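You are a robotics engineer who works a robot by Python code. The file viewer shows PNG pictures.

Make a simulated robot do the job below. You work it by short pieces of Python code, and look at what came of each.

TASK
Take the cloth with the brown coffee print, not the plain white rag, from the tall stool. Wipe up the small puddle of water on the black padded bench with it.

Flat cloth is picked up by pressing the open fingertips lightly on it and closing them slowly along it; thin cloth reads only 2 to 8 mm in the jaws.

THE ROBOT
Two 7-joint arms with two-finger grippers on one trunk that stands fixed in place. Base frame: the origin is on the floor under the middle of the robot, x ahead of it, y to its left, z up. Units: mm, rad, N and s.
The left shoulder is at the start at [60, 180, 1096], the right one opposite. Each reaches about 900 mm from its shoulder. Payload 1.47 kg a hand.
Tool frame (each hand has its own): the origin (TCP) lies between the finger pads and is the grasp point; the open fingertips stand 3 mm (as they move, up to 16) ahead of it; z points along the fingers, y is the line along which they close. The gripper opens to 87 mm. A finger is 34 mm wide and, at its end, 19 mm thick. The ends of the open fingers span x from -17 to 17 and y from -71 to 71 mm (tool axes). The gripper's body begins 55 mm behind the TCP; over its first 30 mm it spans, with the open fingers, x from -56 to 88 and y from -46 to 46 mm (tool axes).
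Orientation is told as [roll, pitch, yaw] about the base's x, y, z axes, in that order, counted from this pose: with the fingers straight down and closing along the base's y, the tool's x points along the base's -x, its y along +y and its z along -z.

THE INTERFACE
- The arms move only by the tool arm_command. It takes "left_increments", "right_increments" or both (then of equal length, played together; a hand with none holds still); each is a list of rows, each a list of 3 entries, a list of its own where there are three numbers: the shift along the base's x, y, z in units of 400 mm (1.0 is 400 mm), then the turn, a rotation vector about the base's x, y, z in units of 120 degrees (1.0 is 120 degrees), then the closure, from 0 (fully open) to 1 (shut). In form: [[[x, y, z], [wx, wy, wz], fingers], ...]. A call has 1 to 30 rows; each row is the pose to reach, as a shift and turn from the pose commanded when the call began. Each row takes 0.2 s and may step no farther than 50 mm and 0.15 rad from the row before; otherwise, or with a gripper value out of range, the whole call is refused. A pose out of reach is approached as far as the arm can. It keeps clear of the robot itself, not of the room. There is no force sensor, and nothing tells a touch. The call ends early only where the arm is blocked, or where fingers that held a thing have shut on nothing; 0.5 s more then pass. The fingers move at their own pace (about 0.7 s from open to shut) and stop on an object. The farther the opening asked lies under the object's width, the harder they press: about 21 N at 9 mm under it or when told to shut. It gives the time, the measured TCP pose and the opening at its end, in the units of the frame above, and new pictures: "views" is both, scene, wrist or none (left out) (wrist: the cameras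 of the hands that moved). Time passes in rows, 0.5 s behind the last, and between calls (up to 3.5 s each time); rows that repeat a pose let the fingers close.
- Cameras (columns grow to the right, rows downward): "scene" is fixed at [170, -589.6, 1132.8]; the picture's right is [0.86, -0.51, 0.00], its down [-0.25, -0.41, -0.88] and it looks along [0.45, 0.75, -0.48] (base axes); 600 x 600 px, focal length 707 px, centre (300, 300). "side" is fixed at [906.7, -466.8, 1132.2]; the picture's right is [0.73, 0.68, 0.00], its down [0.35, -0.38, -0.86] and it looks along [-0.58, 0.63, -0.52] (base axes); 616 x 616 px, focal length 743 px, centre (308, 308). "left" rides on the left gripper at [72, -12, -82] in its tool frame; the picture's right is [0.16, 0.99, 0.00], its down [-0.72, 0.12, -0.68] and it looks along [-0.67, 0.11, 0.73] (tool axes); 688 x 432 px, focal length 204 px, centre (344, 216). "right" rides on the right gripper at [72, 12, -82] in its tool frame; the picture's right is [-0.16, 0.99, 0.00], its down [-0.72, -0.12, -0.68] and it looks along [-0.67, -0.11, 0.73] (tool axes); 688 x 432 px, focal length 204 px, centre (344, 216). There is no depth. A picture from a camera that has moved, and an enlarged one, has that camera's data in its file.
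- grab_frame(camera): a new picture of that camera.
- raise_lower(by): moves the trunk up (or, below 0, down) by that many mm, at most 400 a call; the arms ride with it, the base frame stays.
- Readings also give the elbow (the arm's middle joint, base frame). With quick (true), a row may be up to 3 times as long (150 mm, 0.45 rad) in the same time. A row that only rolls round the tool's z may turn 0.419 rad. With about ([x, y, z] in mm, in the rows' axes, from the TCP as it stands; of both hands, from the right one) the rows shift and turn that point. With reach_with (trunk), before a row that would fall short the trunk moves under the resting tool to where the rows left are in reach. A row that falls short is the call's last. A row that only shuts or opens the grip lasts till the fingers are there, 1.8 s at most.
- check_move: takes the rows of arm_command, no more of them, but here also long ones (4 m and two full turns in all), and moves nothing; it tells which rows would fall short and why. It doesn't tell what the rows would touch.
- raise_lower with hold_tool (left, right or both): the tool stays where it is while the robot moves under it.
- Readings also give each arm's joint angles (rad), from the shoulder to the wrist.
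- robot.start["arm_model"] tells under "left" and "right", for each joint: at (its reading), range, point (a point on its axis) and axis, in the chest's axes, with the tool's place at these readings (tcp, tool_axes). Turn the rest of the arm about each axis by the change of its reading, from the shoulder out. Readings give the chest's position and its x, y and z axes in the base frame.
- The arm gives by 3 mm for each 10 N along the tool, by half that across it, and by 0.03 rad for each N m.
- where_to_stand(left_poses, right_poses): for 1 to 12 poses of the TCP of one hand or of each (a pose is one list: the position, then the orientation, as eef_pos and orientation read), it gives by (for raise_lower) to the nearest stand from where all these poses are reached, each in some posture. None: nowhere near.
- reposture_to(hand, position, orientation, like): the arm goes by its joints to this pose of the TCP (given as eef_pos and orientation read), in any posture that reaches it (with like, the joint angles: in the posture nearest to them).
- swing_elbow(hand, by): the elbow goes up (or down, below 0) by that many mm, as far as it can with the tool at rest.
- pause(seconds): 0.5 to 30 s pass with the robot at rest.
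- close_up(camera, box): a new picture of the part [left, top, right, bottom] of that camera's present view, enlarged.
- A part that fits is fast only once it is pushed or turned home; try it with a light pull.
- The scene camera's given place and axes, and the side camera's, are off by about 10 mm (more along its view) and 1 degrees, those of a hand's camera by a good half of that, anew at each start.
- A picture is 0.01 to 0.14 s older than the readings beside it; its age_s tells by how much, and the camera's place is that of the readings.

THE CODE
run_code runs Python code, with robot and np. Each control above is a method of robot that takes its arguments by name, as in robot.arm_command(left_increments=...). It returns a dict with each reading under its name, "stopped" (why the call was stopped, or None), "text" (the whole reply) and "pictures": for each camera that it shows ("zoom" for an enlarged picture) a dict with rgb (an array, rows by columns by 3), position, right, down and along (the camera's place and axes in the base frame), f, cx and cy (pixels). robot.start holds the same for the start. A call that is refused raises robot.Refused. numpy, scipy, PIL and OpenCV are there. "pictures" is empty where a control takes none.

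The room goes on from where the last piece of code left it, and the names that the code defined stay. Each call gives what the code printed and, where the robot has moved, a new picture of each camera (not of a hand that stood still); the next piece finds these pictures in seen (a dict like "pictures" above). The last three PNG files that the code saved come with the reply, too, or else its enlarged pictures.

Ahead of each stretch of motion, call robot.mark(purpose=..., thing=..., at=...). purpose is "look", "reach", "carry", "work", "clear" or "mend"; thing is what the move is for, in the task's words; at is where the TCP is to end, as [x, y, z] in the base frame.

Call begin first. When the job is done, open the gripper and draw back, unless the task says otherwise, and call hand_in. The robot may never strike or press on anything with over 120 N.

Request:
begin()

```text
The code runs in /workdir/runs/start0.
clock: 0.0
left_eef_pos: [534.7, 265.2, 844.8]
left_orientation: [0.0, -0.001, 0.002]
left_gripper_width: 86.7
left_joint angles: [-0.021, 0.775, -0.3, 1.831, -0.279, 0.506, 0.051]
left_elbow: [343.1, 265.1, 1311.7]
right_eef_pos: [634.0, -217.9, 899.1]
right_orientation: [0.001, 0.001, 0.001]
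right_gripper_width: 86.6
right_joint angles: [-0.033, 0.873, -0.155, 1.445, -0.314, 0.831, 0.147]
right_elbow: [363.4, -245.2, 1293.5]
trunk travel left (down, up): [-95.0, 135.0]
chest position: [29.5, 0.1, 1094.9]
chest axes: [[1.0, -0.0002, 0.0], [0.0002, 1.0, 0.0], [0.0, 0.0, 1.0]]
at 0 s; pictures: scene, right, left, side
```

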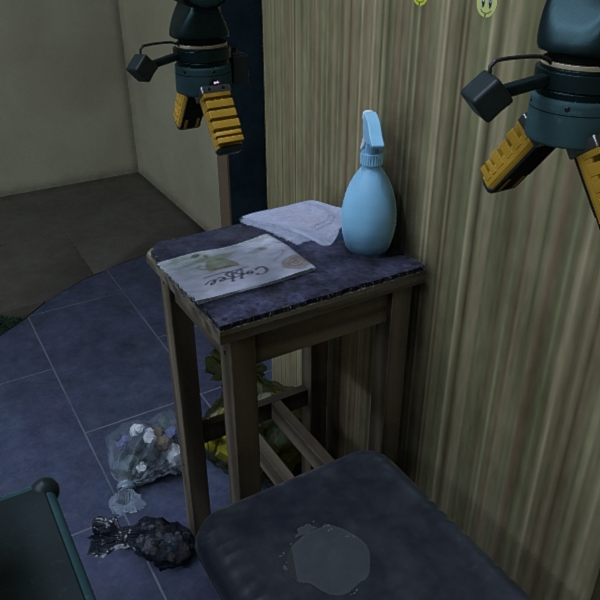

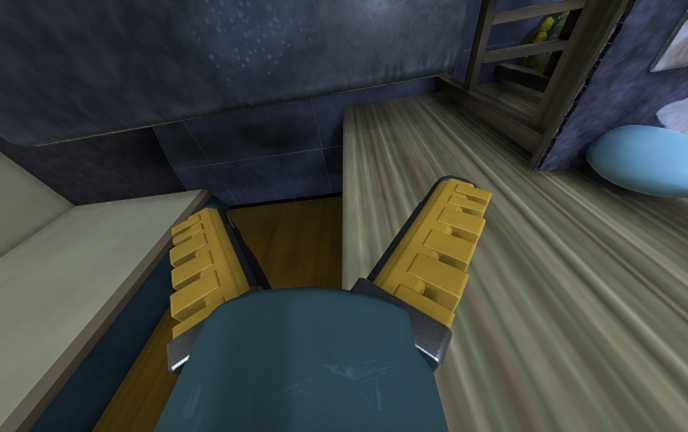

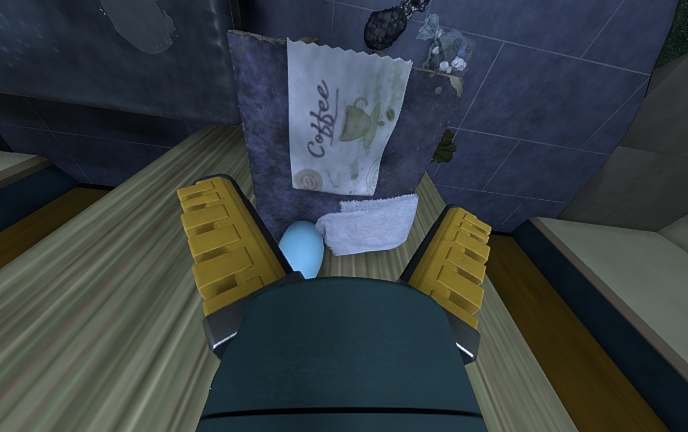

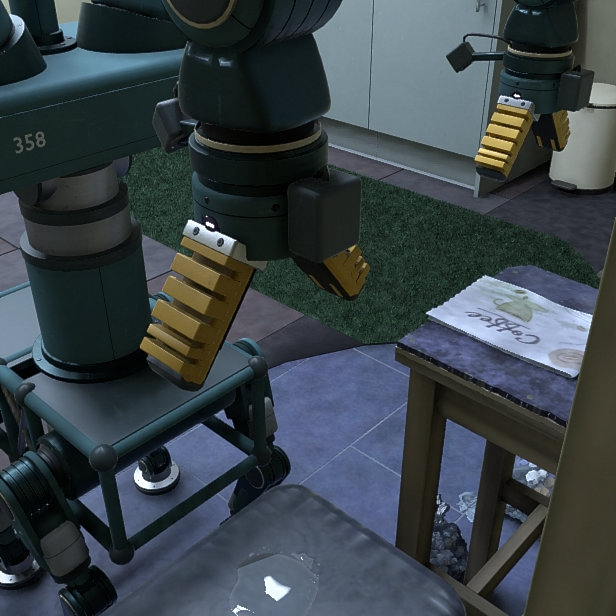

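```python
import numpy as np, cv2
from PIL import Image
S=robot.start
print(S.keys())
for k,v in S['pictures'].items():
    print(k,{a:(b if a!='rgb' else b.shape) for a,b in v.items()})
print(S['arm_model'])
z1=robot.close_up(camera='scene',box=[130,170,370,350])
z2=robot.close_up(camera='side',box=[390,240,616,440])
z3=robot.close_up(camera='left',box=[220,10,480,280])
for i,z in enumerate([z1,z2,z3]):
    p=z['pictures']['zoom']; print({a:(b if a!='rgb' else b.shape) for a,b in p.items()})
    Image.fromarray(p['rgb']).save(f'z{i}.png')
```

```text
dict_keys(['stopped', 'text', 'clock', 'left_eef_pos', 'left_orientation', 'left_gripper_width', 'left_joint angles', 'left_elbow', 'right_eef_pos', 'right_orientation', 'right_gripper_width', 'right_joint angles', 'right_elbow', 'trunk travel left (down, up)', 'chest position', 'chest axes', 'pictures', 'arm_model'])
scene {'position': array([ 170. , -589.6, 1132.8]), 'right': array([ 0.859, -0.512,  0.   ]), 'down': array([-0.2469, -0.4142, -0.8761]), 'along': array([ 0.4485,  0.7525, -0.4822]), 'f': 707.2, 'cx': 300.0, 'cy': 300.0, 'age_s': 0.042, 'rgb': (600, 600, 3)}
right {'position': array([ 561.5, -206.3,  979.2]), 'right': array([ 0.1579,  0.9875, -0.0013]), 'down': array([ 0.7236, -0.1149,  0.6807]), 'along': array([ 0.6719, -0.1084, -0.7326]), 'f': 204.2, 'cx': 344.0, 'cy': 216.0, 'age_s': 0.022, 'rgb': (432, 688, 3)}
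left {'position': array([461.4, 254.8, 929.1]), 'right': array([-1.583e-01,  9.874e-01,  3.000e-04]), 'down': array([0.7239, 0.1159, 0.68  ]), 'along': array([ 0.6714,  0.1079, -0.7331]), 'f': 204.2, 'cx': 344.0, 'cy': 216.0, 'age_s': 0.055, 'rgb': (432, 688, 3)}
side {'position': array([ 906.7, -466.8, 1132.2]), 'right': array([0.7313, 0.682 , 0.    ]), 'down': array([ 0.3527, -0.3782, -0.8559]), 'along': array([-0.5837,  0.6259, -0.5172]), 'f': 743.3, 'cx': 308.0, 'cy': 308.0, 'age_s': 0.051, 'rgb': (616, 616, 3)}
{'left': {'at': [-0.02025, 0.7758, -0.30089, 1.83015, -0.27943, 0.50702, 0.05044], 'range': [[-2.25147, 2.25147], [-1.46608, 2.05949], [-2.56563, 2.56563], [0.03491, 2.56563], [-2.86234, 2.86234], [-2.00713, 2.00713], [-3.00197, 3.00197]], 'point': [[30.0, 122.9, -155.6], [30.0, 179.7, 0.0], [106.5, 205.0, 73.8], [310.7, 265.3, 218.7], [394.8, 271.4, 142.2], [505.7, 265.8, -57.5], [505.7, 265.8, -127.5]], 'axis': [[0.0, 0.3429, 0.9394], [0.0202, 0.9392, -0.3428], [-0.7002, -0.2315, -0.6755], [-0.1922, 0.9722, -0.1339], [-0.4851, 0.0245, 0.8742], [0.0506, 0.9987, 0.0001], [-0.0001, -0.0001, 1.0]], 'slides': [False, False, False, False, False, False, False], 'tcp': [505.7, 265.8, -249.9], 'tool_axes': [[-1.0, 0.0002, -0.0001], [0.0002, 1.0, 0.0001], [0.0001, 0.0001, -1.0]]}, 'right': {'at': [-0.03351, 0.87214, -0.15603, 1.44531, -0.31364, 0.83147, 0.14661], 'range': [[-2.25147, 2.25147], [-1.46608, 2.05949], [-2.56563, 2.56563], [0.03491, 2.56563], [-2.86234, 2.86234], [-2.00713, 2.00713], [-3.00197, 3.00197]], 'point': [[30.0, -122.9, -155.6], [30.0, -179.7, 0.0], [113.6, -201.2, 67.0], [332.6, -246.2, 194.8], [436.7, -242.6, 148.7], [603.7, -217.9, -5.3], [603.7, -217.9, -75.3]], 'axis': [[0.0, 0.3429, -0.9394], [-0.0335, 0.9388, 0.3427], [0.7653, -0.1965, 0.613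], [0.0668, 0.9714, 0.2279], [0.731, 0.1078, -0.6738], [-0.146, 0.9893, -0.0001], [0.0, 0.0, -1.0]], 'slides': [False, False, False, False, False, False, False], 'tcp': [603.7, -217.9, -197.7], 'tool_axes': [[-1.0, 0.0001, 0.0], [0.0001, 1.0, -0.0001], [0.0, 0.0, -1.0]]}}
{'position': array([ 170. , -589.6, 1132.8]), 'right': array([ 0.859, -0.512,  0.   ]), 'down': array([-0.2469, -0.4142, -0.8761]), 'along': array([ 0.4485,  0.7525, -0.4822]), 'f': 1767.9, 'cx': 425.0, 'cy': 400.0, 'age_s': 0.042, 'rgb': (600, 600, 3)}
{'position': array([ 906.7, -466.8, 1132.2]), 'right': array([0.7313, 0.682 , 0.    ]), 'down': array([ 0.3527, -0.3782, -0.8559]), 'along': array([-0.5837,  0.6259, -0.5172]), 'f': 2025.9, 'cx': -223.5, 'cy': 220.8, 'age_s': 0.051, 'rgb': (616, 616, 3)}
{'position': array([461.4, 254.8, 929.1]), 'right': array([-1.583e-01,  9.874e-01,  3.000e-04]), 'down': array([0.7239, 0.1159, 0.68  ]), 'along': array([ 0.6714,  0.1079, -0.7331]), 'f': 326.7, 'cx': 334.4, 'cy': 329.6, 'age_s': 0.055, 'rgb': (432, 688, 3)}
at 0 s; pictures: z0.png, z1.png, z2.png
```

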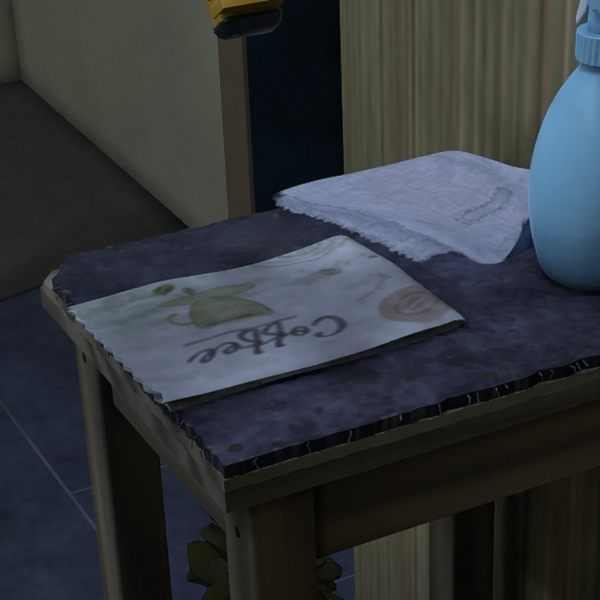

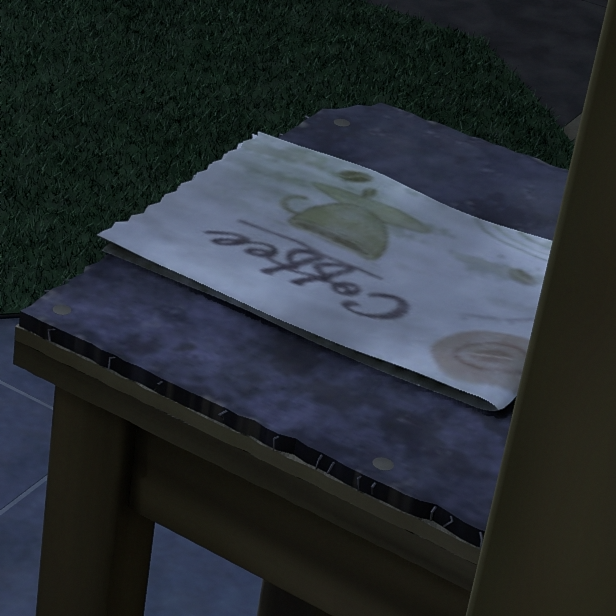

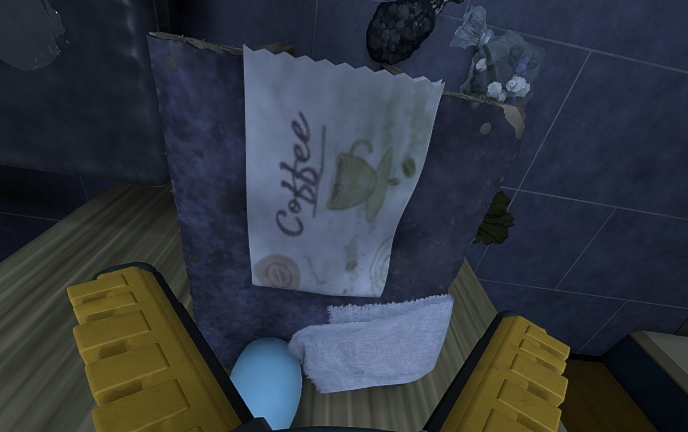

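```python
def ray(p,uv):
    d=p['along']+p['right']*(uv[0]-p['cx'])/p['f']+p['down']*(uv[1]-p['cy'])/p['f']
    return np.array(p['position'],float), d/np.linalg.norm(d)
def tri(*obs):
    A=np.zeros((3,3));b=np.zeros(3);R=[]
    for p,uv in obs:
        o,d=ray(p,uv);M=np.eye(3)-np.outer(d,d);A+=M;b+=M@o;R.append((o,M))
    x=np.linalg.solve(A,b)
    return x.round(1),[round(float(np.linalg.norm(M@(x-o))),1) for o,M in R]
def onz(p,uv,z):
    o,d=ray(p,uv);return (o+d*(z-o[2])/d[2]).round(1)
def proj(p,X):
    v=np.array(X,float)-p['position'];return np.array([p['cx']+p['f']*(v@p['right'])/(v@p['along']),p['cy']+p['f']*(v@p['down'])/(v@p['along'])])
a,b,c=[z['pictures']['zoom'] for z in (z1,z2,z3)]
print('cloth near-right',tri((a,(163,402)),(b,(97,235)),(c,(244,45))))
print('cloth near-left',tri((a,(69,307)),(b,(258,132)),(c,(444,81))))
print('cloth far-right',tri((a,(465,320)),(b,(503,410)),(c,(252,285))))
print('cloth far-left',tri((a,(343,235)),(c,(382,296))))
print('nail',tri((a,(236,448)),(b,(61,310)),(c,(171,62))))
print('nail2',tri((b,(342,122)),(c,(485,129))))
print('stool corner',tri((a,(224,466)),(b,(20,312)),(c,(149,33))))
z4=robot.close_up(camera='scene',box=[190,430,450,600])
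z5=robot.close_up(camera='side',box=[170,470,400,616])
z6=robot.close_up(camera='left',box=[60,0,260,140])
z7=robot.close_up(camera='right',box=[150,0,500,140])
for i,z in enumerate([z4,z5,z6]):
    p=z['pictures']['zoom']
    Image.fromarray(p['rgb']).save(f'z{i}.png')
```

```text
cloth near-right (array([479.8, 202.4, 661.9]), [7.6, 7.6, 1.9])
cloth near-left (array([478.4, 333.8, 662.8]), [10.4, 9.2, 4.9])
cloth far-right (array([671.3, 204.5, 658.6]), [10.2, 6.8, 7.8])
cloth far-left (array([650.2, 329.8, 677.6]), [7.5, 7.5])
nail (array([497.6, 152.4, 653. ]), [6.9, 6.9, 2.5])
nail2 (array([501.8, 377.1, 649.1]), [3.7, 3.7])
stool corner (array([485. , 140.7, 651.9]), [6.8, 6.9, 2.3])
at 0 s; pictures: z0.png, z1.png, z2.png
```

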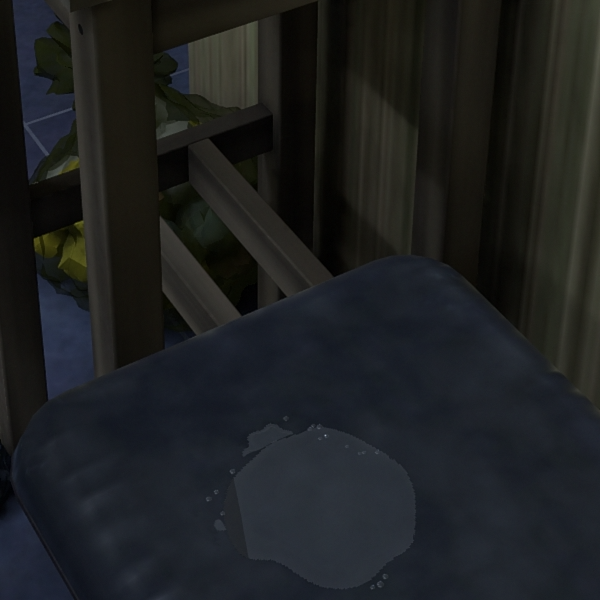

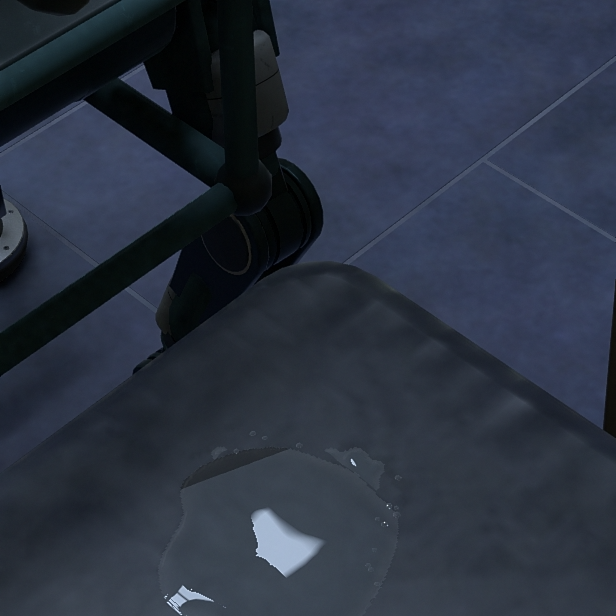

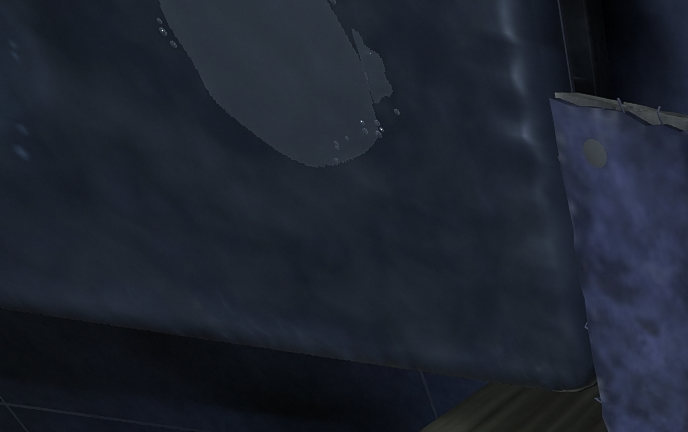

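```python
d,e,f_,g=[z['pictures']['zoom'] for z in (z4,z5,z6,z7)]
print('drop1',tri((d,(286,418)),(e,(398,477)),(f_,(397,112))))
print('drop2',tri((d,(325,437)),(e,(386,523)),(f_,(362,123))))
print('drop3',tri((d,(220,525)),(e,(219,452))))
print('drop4',tri((d,(381,583)),(f_,(163,31))))
z8=robot.close_up(camera='scene',box=[120,20,280,180])
z9=robot.close_up(camera='side',box=[430,20,610,200])
for i,z in enumerate([z7,z8,z9]):
    p=z['pictures']['zoom']
    Image.fromarray(p['rgb']).save(f'z{i}.png')
```

```text
drop1 (array([522.1, -36. , 445. ]), [3.0, 3.0, 1.3])
drop2 (array([532.8, -57.7, 444.5]), [2.7, 3.3, 3.5])
drop3 (array([456.1, -77.8, 442.2]), [2.4, 2.4])
drop4 (array([ 506. , -148.8,  444.9]), [0.5, 0.5])
at 0 s; pictures: z0.png, z1.png, z2.png
```

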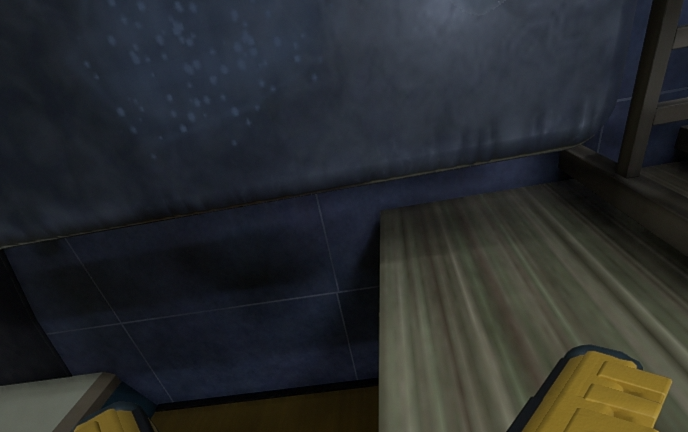

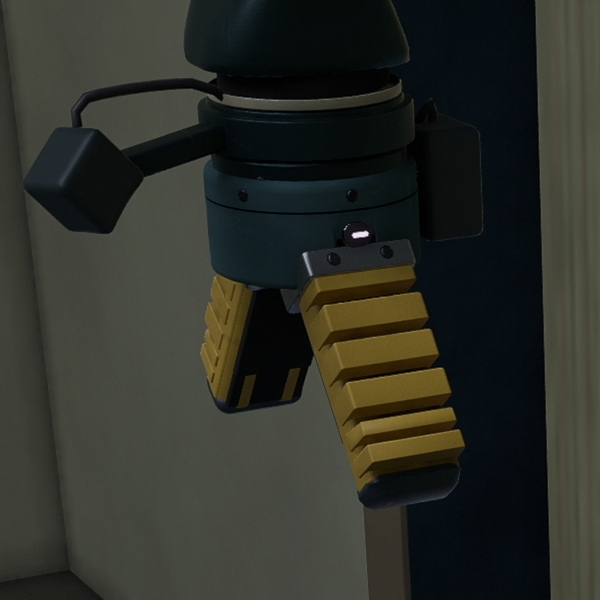

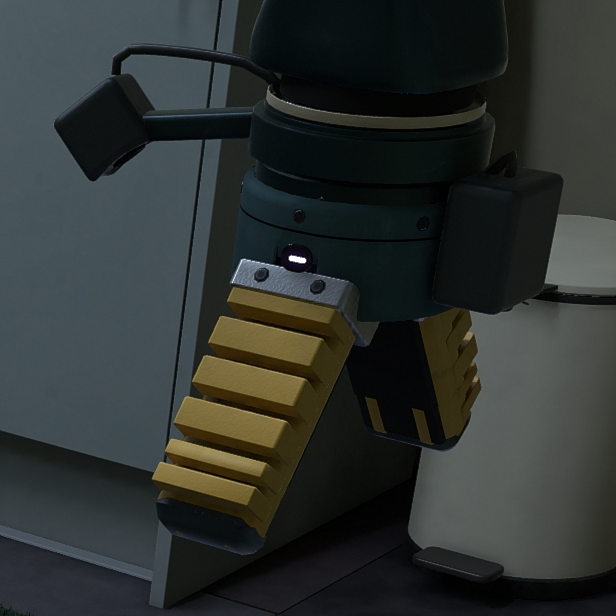

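```python
z10=robot.close_up(camera='scene',box=[420,50,600,230])
z11=robot.close_up(camera='side',box=[120,140,390,410])
z12=robot.close_up(camera='right',box=[480,0,688,210])
for i,z in enumerate([z10,z11,z12]):
    p=z['pictures']['zoom']
    Image.fromarray(p['rgb']).save(f'z{i}.png')
h,i_=z8['pictures']['zoom'],z9['pictures']['zoom']
print(tri((h,(360,234)),(i_,(297,259))))
print(tri((h,(334,259)),(i_,(261,275))))
print(tri((h,(387,251)),(i_,(318,287))))
print(tri((h,(351,196)),(i_,(299,216))))
```

```text
(array([543. , 237. , 935.5]), [10.3, 10.3])
(array([532.6, 235.9, 928.8]), [10.1, 10.1])
(array([551.9, 235.5, 929.2]), [10.3, 10.3])
(array([541. , 238.2, 947.6]), [10.3, 10.3])
at 0 s; pictures: z0.png, z1.png, z2.png
```

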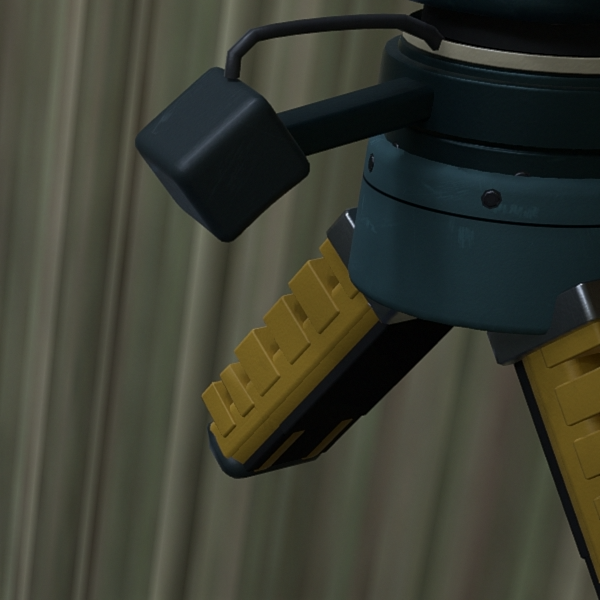

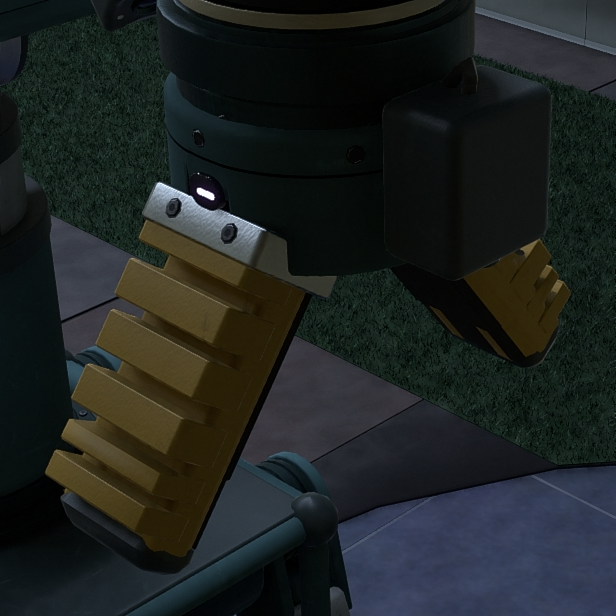

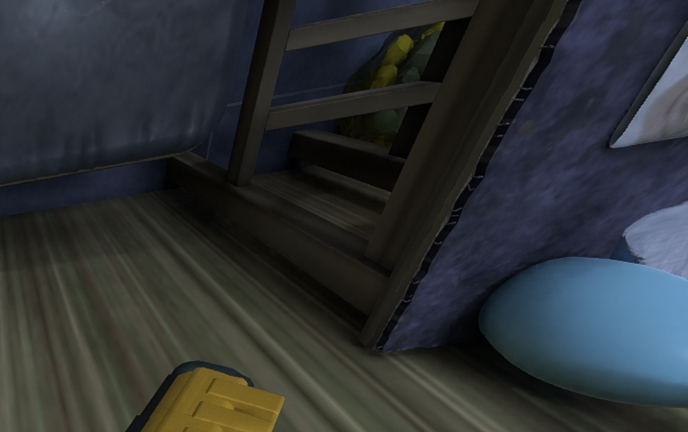

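```python
from scipy.optimize import least_squares
from scipy.spatial.transform import Rotation as Rot
j_,k_,l_=[z['pictures']['zoom'] for z in (z10,z11,z12)]
P0=S['pictures']
camidx={'scene':0,'side':1,'left':2,'right':3}
def corr(p,cam,C):
    c=C[camidx[cam]]
    M=np.stack([p['right'],p['down'],p['along']],1).astype(float)
    U,_,Vt=np.linalg.svd(M);M=U@Vt
    M2=M@Rot.from_rotvec(c[3:]).as_matrix()
    q=dict(p);q['position']=np.array(p['position'])+M@c[:3];q['right'],q['down'],q['along']=M2.T
    return q
def toolR(o): return Rot.from_euler('xyz',o).as_matrix()@np.diag([-1,1,-1.])
world={
 'c_nr':[('scene',a,(163,402)),('side',b,(97,235)),('left',c,(244,45))],
 'c_nl':[('scene',a,(69,307)),('side',b,(258,132)),('left',c,(444,81))],
 'c_fr':[('scene',a,(465,321)),('side',b,(503,410)),('left',c,(252,285)),('right',l_,(611,147))],
 'nail':[('scene',a,(236,448)),('side',b,(61,310)),('left',f_,(595,153))],
 'nail2':[('side',b,(342,122)),('left',c,(485,129))],
 'nail3':[('side',b,(383,464)),('right',l_,(527,128))],
 'corner':[('scene',a,(224,466)),('side',b,(20,312)),('left',f_,(551,98))],
 'd1':[('scene',d,(286,418)),('side',e,(398,477)),('left',f_,(397,112))],
 'd2':[('scene',d,(325,437)),('side',e,(386,523)),('left',f_,(362,123))],
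 'd3':[('scene',d,(220,525)),('side',e,(219,452))],
 'd4':[('scene',d,(381,583)),('left',f_,(163,31))],
 'd5':[('scene',d,(208,499)),('side',e,(252,434))],
 'd6':[('scene',d,(232,471)),('side',e,(299,445))],
}
LP=(np.array(S['left_eef_pos']),toolR(S['left_orientation']))
RP=(np.array(S['right_eef_pos']),toolR(S['right_orientation']))
hand=[('led',LP,'scene',h,(360,234)),('led',LP,'side',i_,(297,259)),('led',RP,'side',k_,(205,192)),
 ('s1',LP,'scene',h,(334,259)),('s1',LP,'side',i_,(261,275)),('s1',RP,'side',k_,(174,207)),
 ('s2',LP,'scene',h,(387,251)),('s2',LP,'side',i_,(318,287)),('s2',RP,'side',k_,(229,232)),
 ('b0',LP,'scene',h,(351,196)),('b0',LP,'side',i_,(299,216)),('b0',RP,'side',k_,(199,138)),
 ('b1',LP,'scene',h,(243,195)),('b1',RP,'scene',j_,(491,198)),
 ('b2',LP,'side',i_,(423,223)),('b2',RP,'side',k_,(356,154))]
def hp(n,H):
    return {'led':[0,H[0],H[1]],'s1':[H[2],H[3],H[4]],'s2':[-H[2],H[3],H[4]],'b0':[H[5],H[6],H[7]],'b1':[H[8],H[9],H[7]],'b2':[H[10],H[11],H[7]]}[n]
def BA():
    names=list(world)
    X0=np.array([tri(*[(p,uv) for _,p,uv in world[n]])[0] for n in names])
    H0=[0,-38,-88,10,-40,-82,0,-36,-100,30,-18,-30,-18]
    def res(v):
        C=v[:24].reshape(4,6);H=v[24:36];X=v[36:].reshape(-1,3);r=[]
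        for n,x in zip(names,X):
            for cam,p,uv in world[n]:
                zoom=p['f']/P0[cam]['f']
                r+=list((proj(corr(p,cam,C),x)-uv)/max(1.2,0.5*zoom))
        for n,(t,R),cam,p,uv in hand:
            x=t+R@np.array(hp(n,H))
            sig=max(1.2,p['f']*0.7/np.linalg.norm(x-p['position']))
            r+=list((proj(corr(p,cam,C),x)-uv)/sig)
        for k in range(4):
            s=1 if k<2 else .55
            r+=list(C[k,:3]/(np.array([6,6,10])*s))+list(C[k,3:]/(0.011*s))
        return np.array(r)
    v0=np.r_[np.zeros(24),[-38,-88,10,-40,-82,0,-36,-100,30,-18,-30,-18],X0.ravel()]
    o=least_squares(res,v0,x_scale='jac',loss='soft_l1')
    cov=np.linalg.pinv(o.jac.T@o.jac);sd=np.sqrt(np.diag(cov))
    C=o.x[:24].reshape(4,6)
    print('cost',o.cost,len(o.fun),len(v0));print(C.round(4));print(o.x[24:36].round(1))
    for n,x,s in zip(names,o.x[36:].reshape(-1,3),sd[36:].reshape(-1,3)):print(n,x.round(1),s.round(1))
    print(np.round(o.fun,1))
    return C
np.set_printoptions(suppress=True,linewidth=150)
C=BA()
```

```text
cost 13.698928749936604 124 75
[[-0.5741  2.2812 20.2334 -0.0188 -0.0016 -0.009 ]
 [ 0.2023 -2.9731  3.418  -0.0052 -0.0118  0.0026]
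 [-2.1944 -2.7701 -6.2996  0.0009  0.0004 -0.0026]
 [ 0.8807 -0.3883 -7.0468  0.0014  0.0034  0.    ]]
[-34.4 -76.4   9.5 -36.1 -70.2   1.3 -33.6 -88.5  31.3 -15.9 -29.8 -16.8]
c_nr [473.1 194.6 651.2] [1.5 3.6 4.1]
c_nl [471.1 330.9 648. ] [1.4 3.9 4.2]
c_fr [665.2 199.6 648.3] [1.5 4.  4.1]
nail [491.4 143.3 644.3] [1.6 3.6 4.1]
nail2 [493.4 373.9 644.5] [1.5 4.2 4.3]
nail3 [646.2 140.9 645. ] [1.6 4.  4.2]
corner [478.9 130.9 643.8] [1.6 3.6 4.1]
d1 [515.7 -44.6 441.1] [2.7 3.9 4.7]
d2 [526.5 -66.7 441.6] [2.7 3.9 4.7]
d3 [450.1 -88.2 441.6] [2.8 3.9 4.9]
d4 [ 500.8 -157.6  442.1] [2.8 3.9 4.9]
d5 [452.9 -71.1 441.1] [2.8 3.9 4.9]
d6 [472.4 -61.6 441.3] [2.8 3.9 4.8]
[-0.1  0.   0.7  0.1 -0.3 -0.5 -0.6  0.2 -0.3 -0.1 -0.2  1.   0.8 -0.3 -0.5  0.1  1.5 -0.1  0.1 -0.   0.1 -0.1  0.2  0.1 -0.  -0.2  0.1 -0.  -0.
 -0.1 -0.   0.   0.   0.   0.1  0.2  0.2 -0.1 -0.1 -0.1 -0.2 -0.2  0.8  0.5 -0.5 -0.8 -0.3 -0.2 -3.  -0.   0.5  2.5 -0.1 -0.2 -0.1  0.2  0.  -0.
  0.  -0.   0.2  0.3  0.2 -0.3  0.   0.1  0.  -0.1 -0.9  0.2 -0.7 -0.2 -0.  -0.1  0.3 -0.3  0.3 -0.1 -0.   0.1  0.4  0.3  0.1 -0.1  0.2  0.2  0.1
 -0.  -0.2  0.   0.2 -0.1  0.   0.1 -0.  -0.1  0.   0.1 -0.  -0.1 -0.1  0.4  2.  -1.7 -0.1 -0.8  0.  -0.5  0.3 -0.5 -1.1  0.2 -0.7 -0.8 -1.1  0.1
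  0.1 -0.4  0.3 -0.1 -1.3  0.2  0.6  0. ]
at 0 s; pictures: none, as the robot has not moved
```

```python
def draw(p,cam,pose,name):
    q=corr(p,cam,C);im=np.clip(p['rgb'].astype(float)*1.8,0,255).astype(np.uint8).copy()
    t,R=pose
    def P(x):return tuple(int(round(v)) for v in proj(q,t+R@np.array(x,float)))
    for s in(-1,1):
        for y,col in((43.5,(255,0,0)),(52,(0,255,0)),(60,(0,128,255))):
            cv2.line(im,P([-17,s*y,3]),P([17,s*y,3]),col,1)
    pts=[P([34.5*np.cos(u),34.5*np.sin(u),-55]) for u in np.linspace(0,2*np.pi,60)]
    for u in pts: cv2.circle(im,u,1,(255,0,255),-1)
    Image.fromarray(im).save(name)
draw(h,'scene',LP,'z0.png');draw(i_,'side',LP,'z1.png');draw(k_,'side',RP,'z2.png')
```

```text
at 0 s; pictures: z0.png, z1.png, z2.png
```

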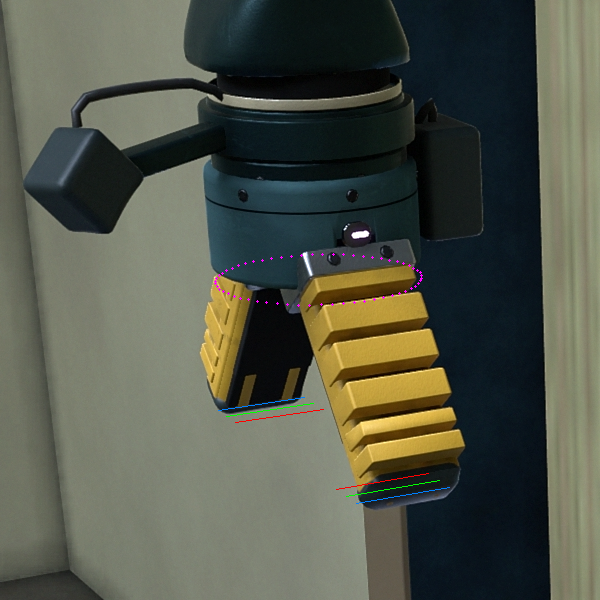

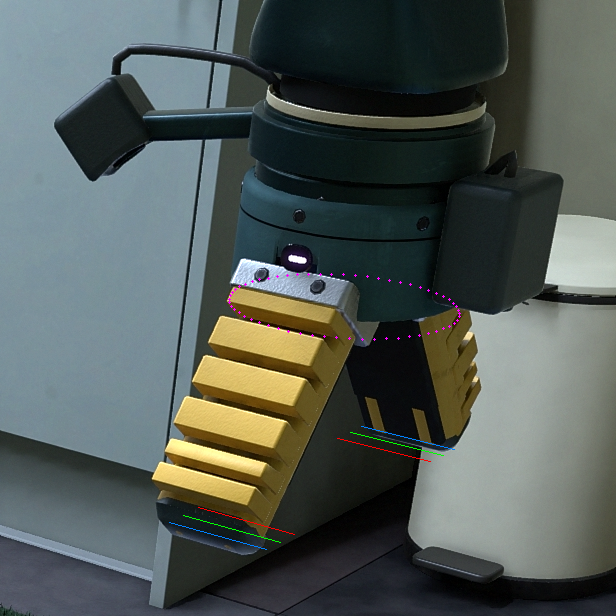

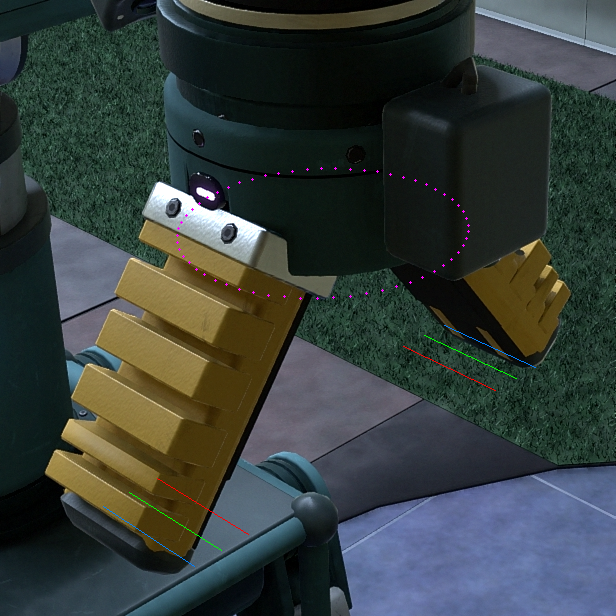

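```python
def ortho(p,cam,z,xr,yr,s=2,gain=1.8,grid=50):
    q=corr(p,cam,C)
    xs=np.arange(xr[1],xr[0],-1/s);ys=np.arange(yr[1],yr[0],-1/s)
    Y,X=np.meshgrid(ys,xs);V=np.stack([X,Y,np.full_like(X,z)],-1)-q['position']
    D=V@q['along'];u=q['cx']+q['f']*(V@q['right'])/D;v=q['cy']+q['f']*(V@q['down'])/D
    u[D<0]=-1
    im=cv2.remap(p['rgb'],(u-.5).astype('f4'),(v-.5).astype('f4'),cv2.INTER_LINEAR)
    im=np.clip(im.astype(float)*gain,0,255).astype(np.uint8)
    for x in range(int(np.ceil(xr[0]/grid))*grid,xr[1],grid):
        r=int((xr[1]-x)*s);cv2.putText(im,str(x),(0,r),0,.4,(255,255,0))
        for y in range(int(np.ceil(yr[0]/grid))*grid,yr[1],grid):
            cc=int((yr[1]-y)*s);cv2.drawMarker(im,(cc,r),(255,255,0),0,5)
    for y in range(int(np.ceil(yr[0]/grid))*grid,yr[1],grid):
        cv2.putText(im,str(y),(int((yr[1]-y)*s),12),0,.4,(255,255,0))
    return im
Image.fromarray(np.hstack([ortho(d,'scene',441.3,(330,740),(-260,140),1.5),ortho(e,'side',441.3,(330,740),(-260,140),1.5)])).save('z0.png')
Image.fromarray(np.hstack([ortho(P0['scene'],'scene',648,(440,850),(80,460),1.5),ortho(c,'left',648,(440,850),(80,460),1.5)])).save('z1.png')
Image.fromarray(ortho(P0['right'],'right',441.3,(330,900),(-1000,200),.8)).save('z2.png')
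poses=[[570,263,648,0,0,0],[570,263,820,0,0,0],[495,0,458,0,0,0],[450,-200,458,0,0,0],[550,-200,458,0,0,0]]
print(robot.where_to_stand(left_poses=poses)['text'])
```

```text
by: None
at 0 s; pictures: scene, side, z0.png, z1.png, z2.png
```

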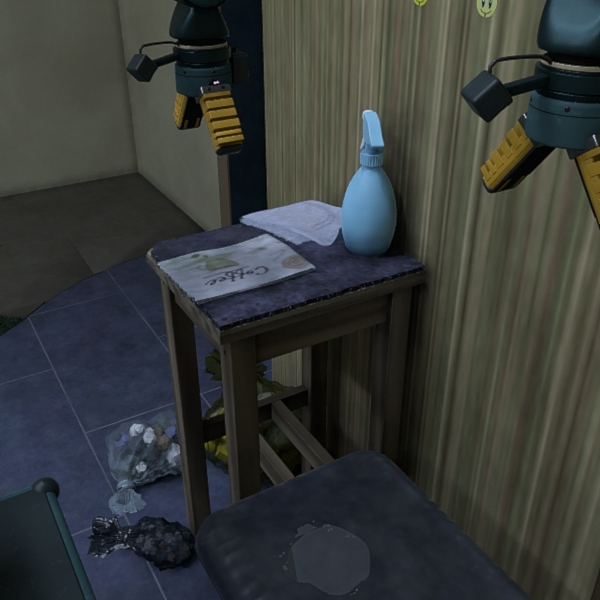

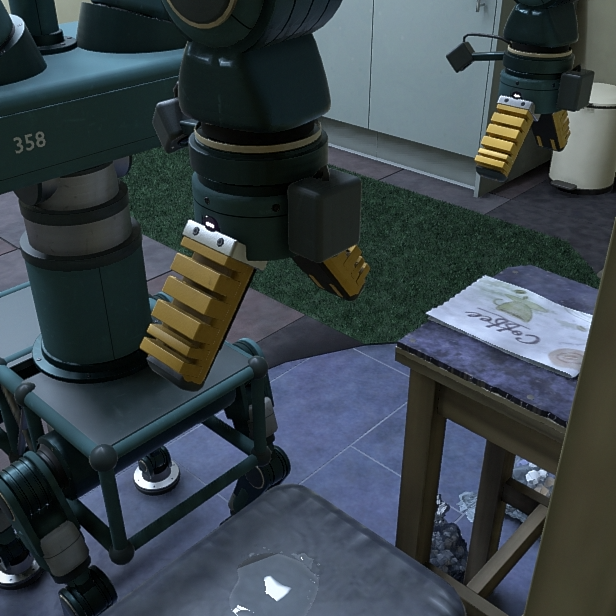

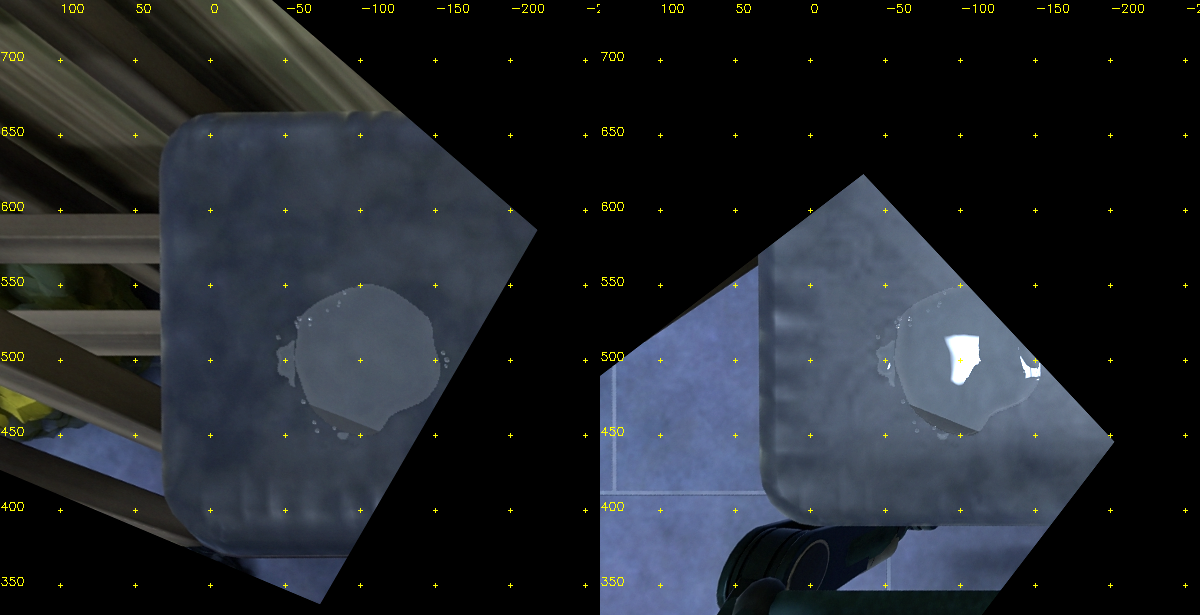

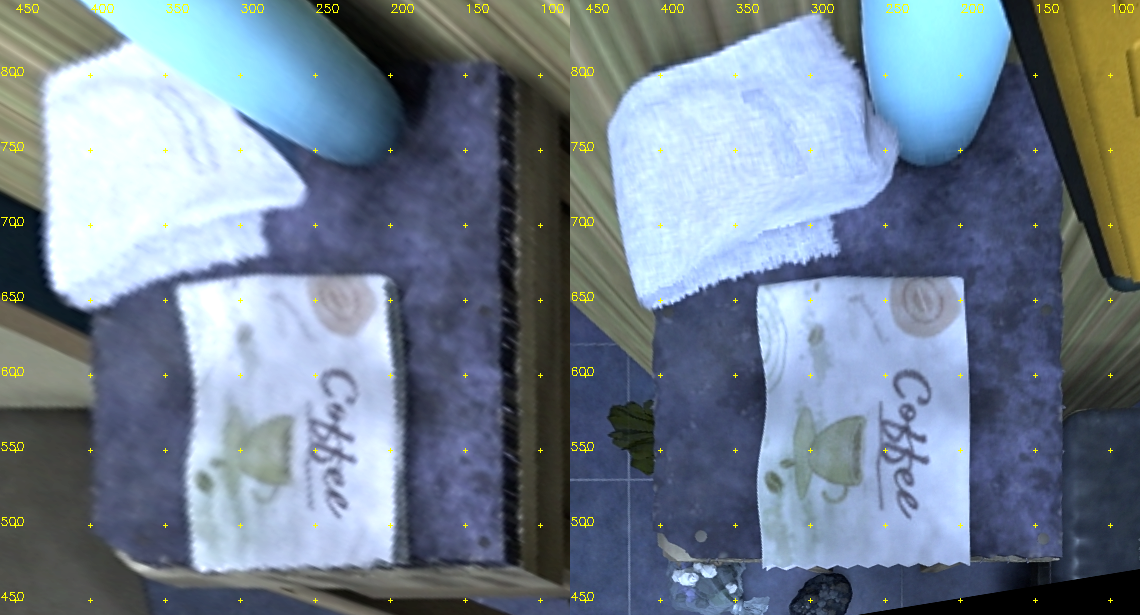

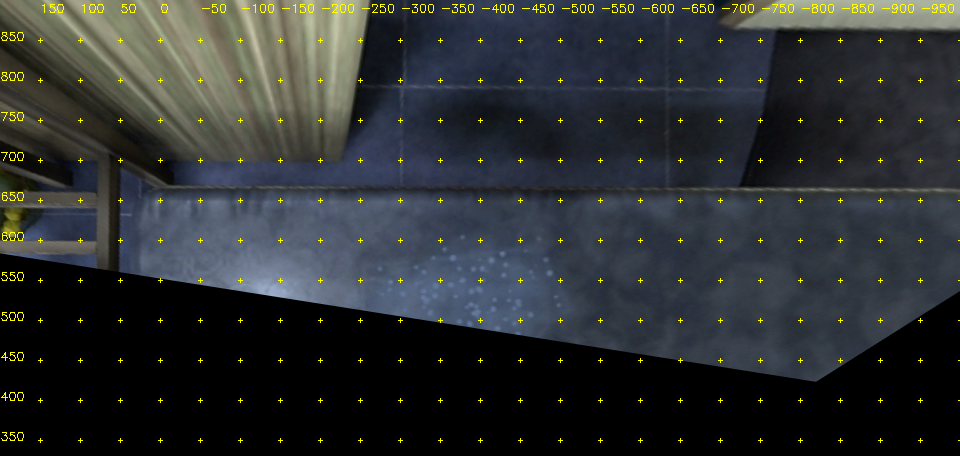

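```python
for p in [[570,263,648,0,0,0],[570,263,820,0,0,0],[500,-20,458,0,0,0],[500,-100,458,0,0,0],[500,-150,458,0,0,0],[500,-180,458,0,0,0],[500,-200,458,0,0,0],[540,-160,458,0,0,0],[550,-200,458,0,0,0],[550,-200,458,-.15,-.15,0],[550,-200,458,-.25,-.25,0]]:
    print(p,'L',robot.where_to_stand(left_poses=[p])['text'],'R',robot.where_to_stand(right_poses=[p])['text'])
```

```text
[570, 263, 648, 0, 0, 0] L by: 0.0 R by: None
[570, 263, 820, 0, 0, 0] L by: 0.0 R by: None
[500, -20, 458, 0, 0, 0] L by: 0.0 R by: 0.0
[500, -100, 458, 0, 0, 0] L by: None R by: 0.0
[500, -150, 458, 0, 0, 0] L by: None R by: 0.0
[500, -180, 458, 0, 0, 0] L by: None R by: 0.0
[500, -200, 458, 0, 0, 0] L by: None R by: 0.0
[540, -160, 458, 0, 0, 0] L by: None R by: 0.0
[550, -200, 458, 0, 0, 0] L by: None R by: 0.0
[550, -200, 458, -0.15, -0.15, 0] L by: None R by: 0.0
[550, -200, 458, -0.25, -0.25, 0] L by: None R by: 0.0
at 0 s; pictures: scene, side
```

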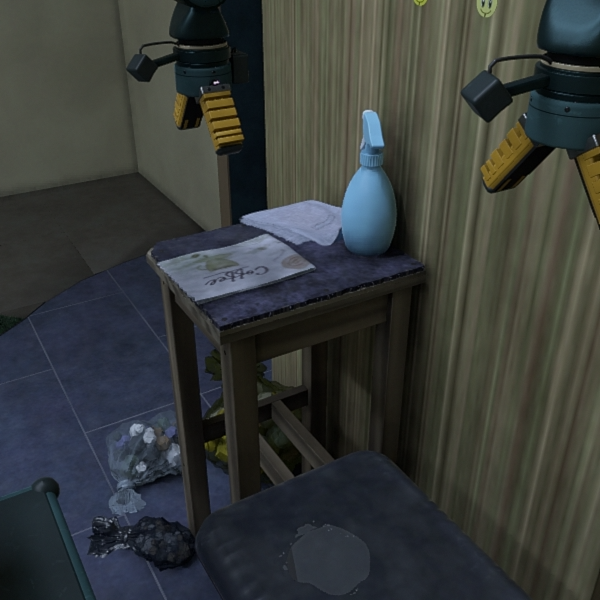

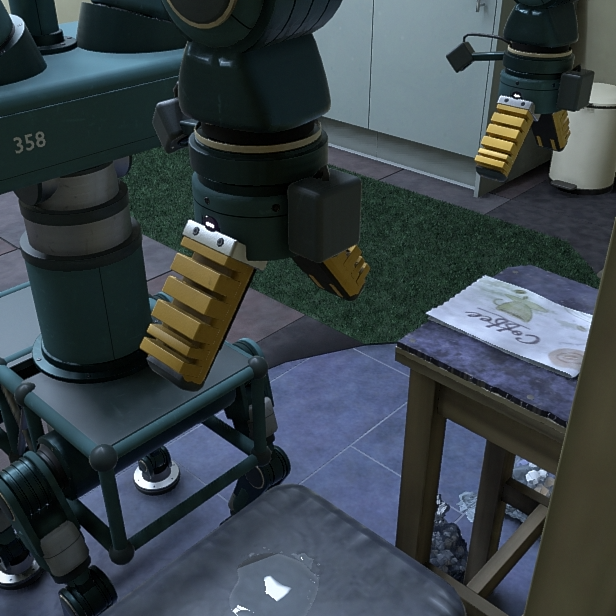

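```python
cur={'left':np.array([534.7,265.2,844.8]),'right':np.array([634,-217.9,899.1])}
def rows_to(hand,pts):
    out=[]
    for p in pts:
        rv=Rot.from_euler('xyz',p[3:6]).as_rotvec() if len(p)>3 else np.zeros(3)
        out.append([list((np.array(p[:3])-cur[hand])/400),list(rv/np.radians(120)),1])
    return out
r=robot.check_move(left_increments=rows_to('left',[[568,263,660],[560,263,800],[500,0,780],[500,-20,600],[500,-20,458],[500,-60,458],[500,-100,458],[500,-140,458],[500,-180,458]]))
print(r['text']);print(r.keys())
r=robot.check_move(right_increments=rows_to('right',[[568,0,800],[568,100,760],[568,200,700],[568,263,660]]))
print(r['text'])
```

```text
left hand would fall short: row 7, 8, 9 (row 7: joint 2 at its end (1 is at the shoulder); short by 8.0 mm and 0.0 rad; no clear posture reaches the last pose from here; with reach_with the robot looks for a place from which the rows are in reach)
dict_keys(['stopped', 'text', 'left hand would fall short', 'pictures'])
right hand would fall short: row 3, 4 (row 3: the arm would meet the other arm; short by 55.0 mm and 0.0 rad; no clear posture reaches the last pose from here; with reach_with the robot looks for a place from which the rows are in reach)
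at 0 s; pictures: scene, side
```

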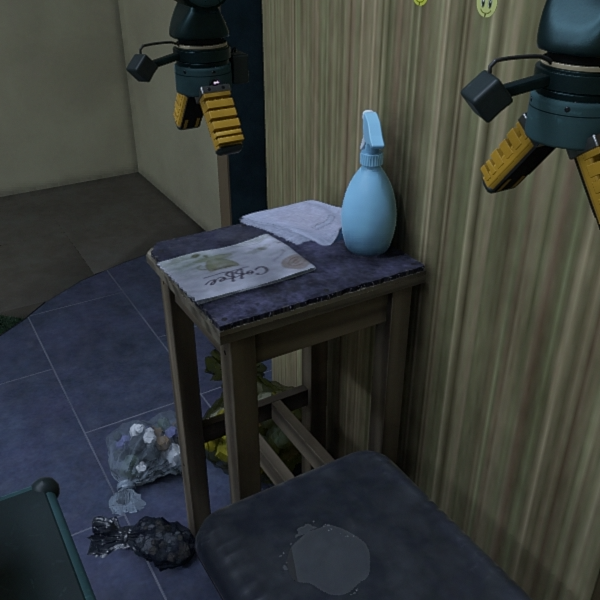

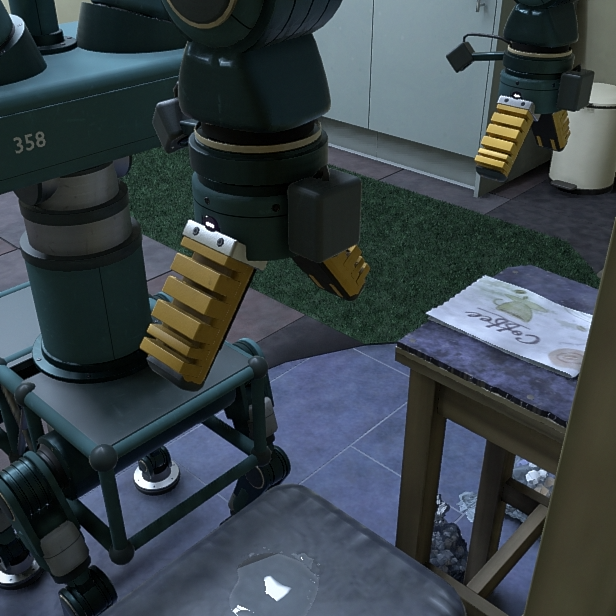

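```python
AM=S['arm_model']
def fk(hand,q,chest):
    m=AM[hand];R=np.eye(3);t=np.zeros(3);pts=[]
    for i in range(7):
        p=np.array(m['point'][i]);ax=np.array(m['axis'][i]);ax=ax/np.linalg.norm(ax)
        pts.append(R@p+t+chest)
        Ri=Rot.from_rotvec(ax*(q[i]-m['at'][i])).as_matrix()
        t=t+R@(p-Ri@p);R=R@Ri
    return R@np.array(m['tcp'])+t+chest,R@np.array(m['tool_axes']).T,np.array(pts)
def ik(hand,pos,ori,chest,q0=None):
    m=AM[hand];rg=np.array(m['range']);q0=np.array(m['at']) if q0 is None else q0
    Rt=toolR(ori)
    def res(q):
        p,R,_=fk(hand,q,chest)
        return np.r_[p-pos,300*Rot.from_matrix(R@Rt.T).as_rotvec(),.5*(q-q0)]
    o=least_squares(res,np.clip(q0,rg[:,0]+.06,rg[:,1]-.06),bounds=(rg[:,0]+.05,rg[:,1]-.05))
    return o.x,np.linalg.norm(o.fun[:6])
ch=np.array([29.5,0.1,1094.9])
for dz in (0,-50,-90):
    for p in [[568,263,650],[500,-20,458],[500,-100,458],[500,-160,458],[500,-200,458],[540,-180,458],[460,-180,458]]:
        q,er=ik('left',np.array(p),[0,0,0],ch+[0,0,dz]);print(dz,p,q.round(2),round(er,1),fk('left',q,ch+[0,0,dz])[2][[3,4,5]].round().tolist())
    q,er=ik('right',np.array([568,263,650]),[0,0,0],ch+[0,0,dz]);print('right',q.round(2),er)
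```

```text
0 [568, 263, 650] [ 0.14  1.27 -0.26  1.45 -0.27  0.37  0.04] 0.0 [[413.0, 260.0, 1143.0], [486.0, 267.0, 1056.0], [568.0, 263.0, 842.0]]
0 [500, -20, 458] [-0.28  1.98 -0.31  0.95 -0.12  0.33  0.5 ] 0.0 [[370.0, 46.0, 956.0], [434.0, 16.0, 866.0], [500.0, -20.0, 650.0]]
0 [500, -100, 458] [-0.24  2.01 -0.    0.84 -0.77  0.49  0.96] 15.0 [[364.0, 44.0, 944.0], [429.0, -2.0, 862.0], [492.0, -92.0, 662.0]]
0 [500, -160, 458] [-0.35  2.01 -0.    0.83 -0.7   0.49  1.  ] 39.0 [[354.0, 13.0, 955.0], [417.0, -40.0, 877.0], [481.0, -137.0, 680.0]]
0 [500, -200, 458] [-0.42  2.01 -0.    0.82 -0.65  0.49  1.02] 56.3 [[345.0, -6.0, 962.0], [408.0, -64.0, 886.0], [473.0, -166.0, 692.0]]
0 [540, -180, 458] [-0.36  2.01 -0.    0.75 -0.62  0.53  0.91] 63.0 [[353.0, 12.0, 955.0], [424.0, -42.0, 884.0], [504.0, -143.0, 695.0]]
0 [460, -180, 458] [-0.43  2.01 -0.    0.91 -0.74  0.45  1.13] 34.7 [[345.0, -7.0, 962.0], [400.0, -63.0, 880.0], [446.0, -159.0, 678.0]]
right [-0.57  2.01 -0.    0.28 -0.33  1.05  0.77] 13.852117625131086
-50 [568, 263, 650] [ 0.1   1.15 -0.26  1.55 -0.27  0.4   0.05] 0.0 [[404.0, 260.0, 1138.0], [479.0, 267.0, 1053.0], [568.0, 263.0, 842.0]]
-50 [500, -20, 458] [-0.35  1.82 -0.31  1.18 -0.08  0.27  0.49] 0.0 [[386.0, 37.0, 964.0], [445.0, 9.0, 870.0], [500.0, -20.0, 650.0]]
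-50 [500, -100, 458] [-0.46  1.92 -0.28  0.97 -0.1   0.42  0.63] 0.0 [[359.0, -3.0, 942.0], [425.0, -46.0, 859.0], [500.0, -100.0, 650.0]]
-50 [500, -160, 458] [-0.4   2.01 -0.    0.74 -0.58  0.61  0.91] 2.2 [[349.0, 1.0, 909.0], [419.0, -55.0, 839.0], [499.0, -159.0, 652.0]]
-50 [500, -200, 458] [-0.46  2.01 -0.    0.73 -0.55  0.61  0.94] 20.2 [[340.0, -16.0, 916.0], [409.0, -77.0, 848.0], [489.0, -187.0, 664.0]]
-50 [540, -180, 458] [-0.39  2.01 -0.    0.66 -0.53  0.64  0.84] 28.6 [[349.0, 2.0, 909.0], [425.0, -55.0, 846.0], [521.0, -162.0, 669.0]]
-50 [460, -180, 458] [-0.62  2.01 -0.25  0.86 -0.09  0.49  0.78] 0.0 [[322.0, -48.0, 929.0], [383.0, -104.0, 852.0], [460.0, -180.0, 650.0]]
right [-0.61  1.95 -0.08  0.27 -0.23  1.14  0.75] 0.051962451912234905
-90 [568, 263, 650] [ 0.07  1.06 -0.27  1.61 -0.27  0.44  0.04] 0.0 [[393.0, 261.0, 1132.0], [472.0, 267.0, 1050.0], [568.0, 263.0, 842.0]]
-90 [500, -20, 458] [-0.39  1.71 -0.31  1.32 -0.06  0.25  0.48] 0.0 [[392.0, 33.0, 967.0], [450.0, 6.0, 872.0], [500.0, -20.0, 650.0]]
-90 [500, -100, 458] [-0.51  1.8  -0.28  1.13 -0.07  0.38  0.61] 0.0 [[367.0, -10.0, 948.0], [430.0, -51.0, 862.0], [500.0, -100.0, 650.0]]
-90 [500, -160, 458] [-0.57  1.89 -0.25  0.93 -0.1   0.52  0.71] 0.0 [[346.0, -32.0, 923.0], [414.0, -86.0, 848.0], [500.0, -160.0, 650.0]]
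-90 [500, -200, 458] [-0.59  1.98 -0.22  0.73 -0.13  0.65  0.77] 0.0 [[329.0, -42.0, 896.0], [401.0, -104.0, 833.0], [500.0, -200.0, 650.0]]
-90 [540, -180, 458] [-0.42  2.01 -0.    0.57 -0.47  0.76  0.8 ] 3.8 [[346.0, -6.0, 872.0], [427.0, -64.0, 817.0], [537.0, -178.0, 653.0]]
-90 [460, -180, 458] [-0.67  1.88 -0.25  1.04 -0.05  0.45  0.76] 0.0 [[330.0, -58.0, 937.0], [389.0, -112.0, 857.0], [460.0, -180.0, 650.0]]
right [-0.64  1.76 -0.09  0.56 -0.22  1.05  0.78] 0.006477225390351862
at 0 s; pictures: none, as the robot has not moved
```

```python
for p in [[500,180,420,0,0,0],[500,180,390,0,0,0],[500,180,360,0,0,0],[500,180,330,0,0,0],[500,-60,458,0,0,0],[500,-80,458,0,0,0],[500,-100,458,0,0,-.6],[500,-100,470,0,0,0],[500,-100,548,0,0,0],[500,-160,548,0,0,0],[500,-200,548,0,0,0],[700,180,1150,0,0,0],[700,180,1250,0,0,0]]:
    print(p,'L',robot.where_to_stand(left_poses=[p])['text'])
print(robot.check_move(left_increments=rows_to('left',[[500,0,780],[500,-20,600],[500,-20,458],[500,-100,458]]))['text'])
print(robot.check_move(left_increments=rows_to('left',[[500,0,870],[500,-20,690],[500,-20,548],[500,-100,548],[500,-160,548],[500,-200,548],[530,-170,548],[460,-180,548]]))['text'])
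print(robot.check_move(left_increments=rows_to('left',[[568,263,740],[550,263,900],[520,100,900],[500,0,870],[500,-50,790],[500,-100,700],[500,-140,620],[500,-170,548]]))['text'])
```

```text
[500, 180, 420, 0, 0, 0] L by: 0.0
[500, 180, 390, 0, 0, 0] L by: None
[500, 180, 360, 0, 0, 0] L by: None
[500, 180, 330, 0, 0, 0] L by: None
[500, -60, 458, 0, 0, 0] L by: None
[500, -80, 458, 0, 0, 0] L by: None
[500, -100, 458, 0, 0, -0.6] L by: None
[500, -100, 470, 0, 0, 0] L by: None
[500, -100, 548, 0, 0, 0] L by: 0.0
[500, -160, 548, 0, 0, 0] L by: 0.0
[500, -200, 548, 0, 0, 0] L by: None
[700, 180, 1150, 0, 0, 0] L by: 100.0
[700, 180, 1250, 0, 0, 0] L by: None
left hand would fall short: row 4 (row 4: joint 2 at its end (1 is at the shoulder); short by 9.0 mm and 0.0 rad; the last pose is in reach with the trunk moved by -50.0 mm; with reach_with the robot looks for a place from which the rows are in reach)
every row is in reach
every row is in reach
at 0 s; pictures: scene, side
```

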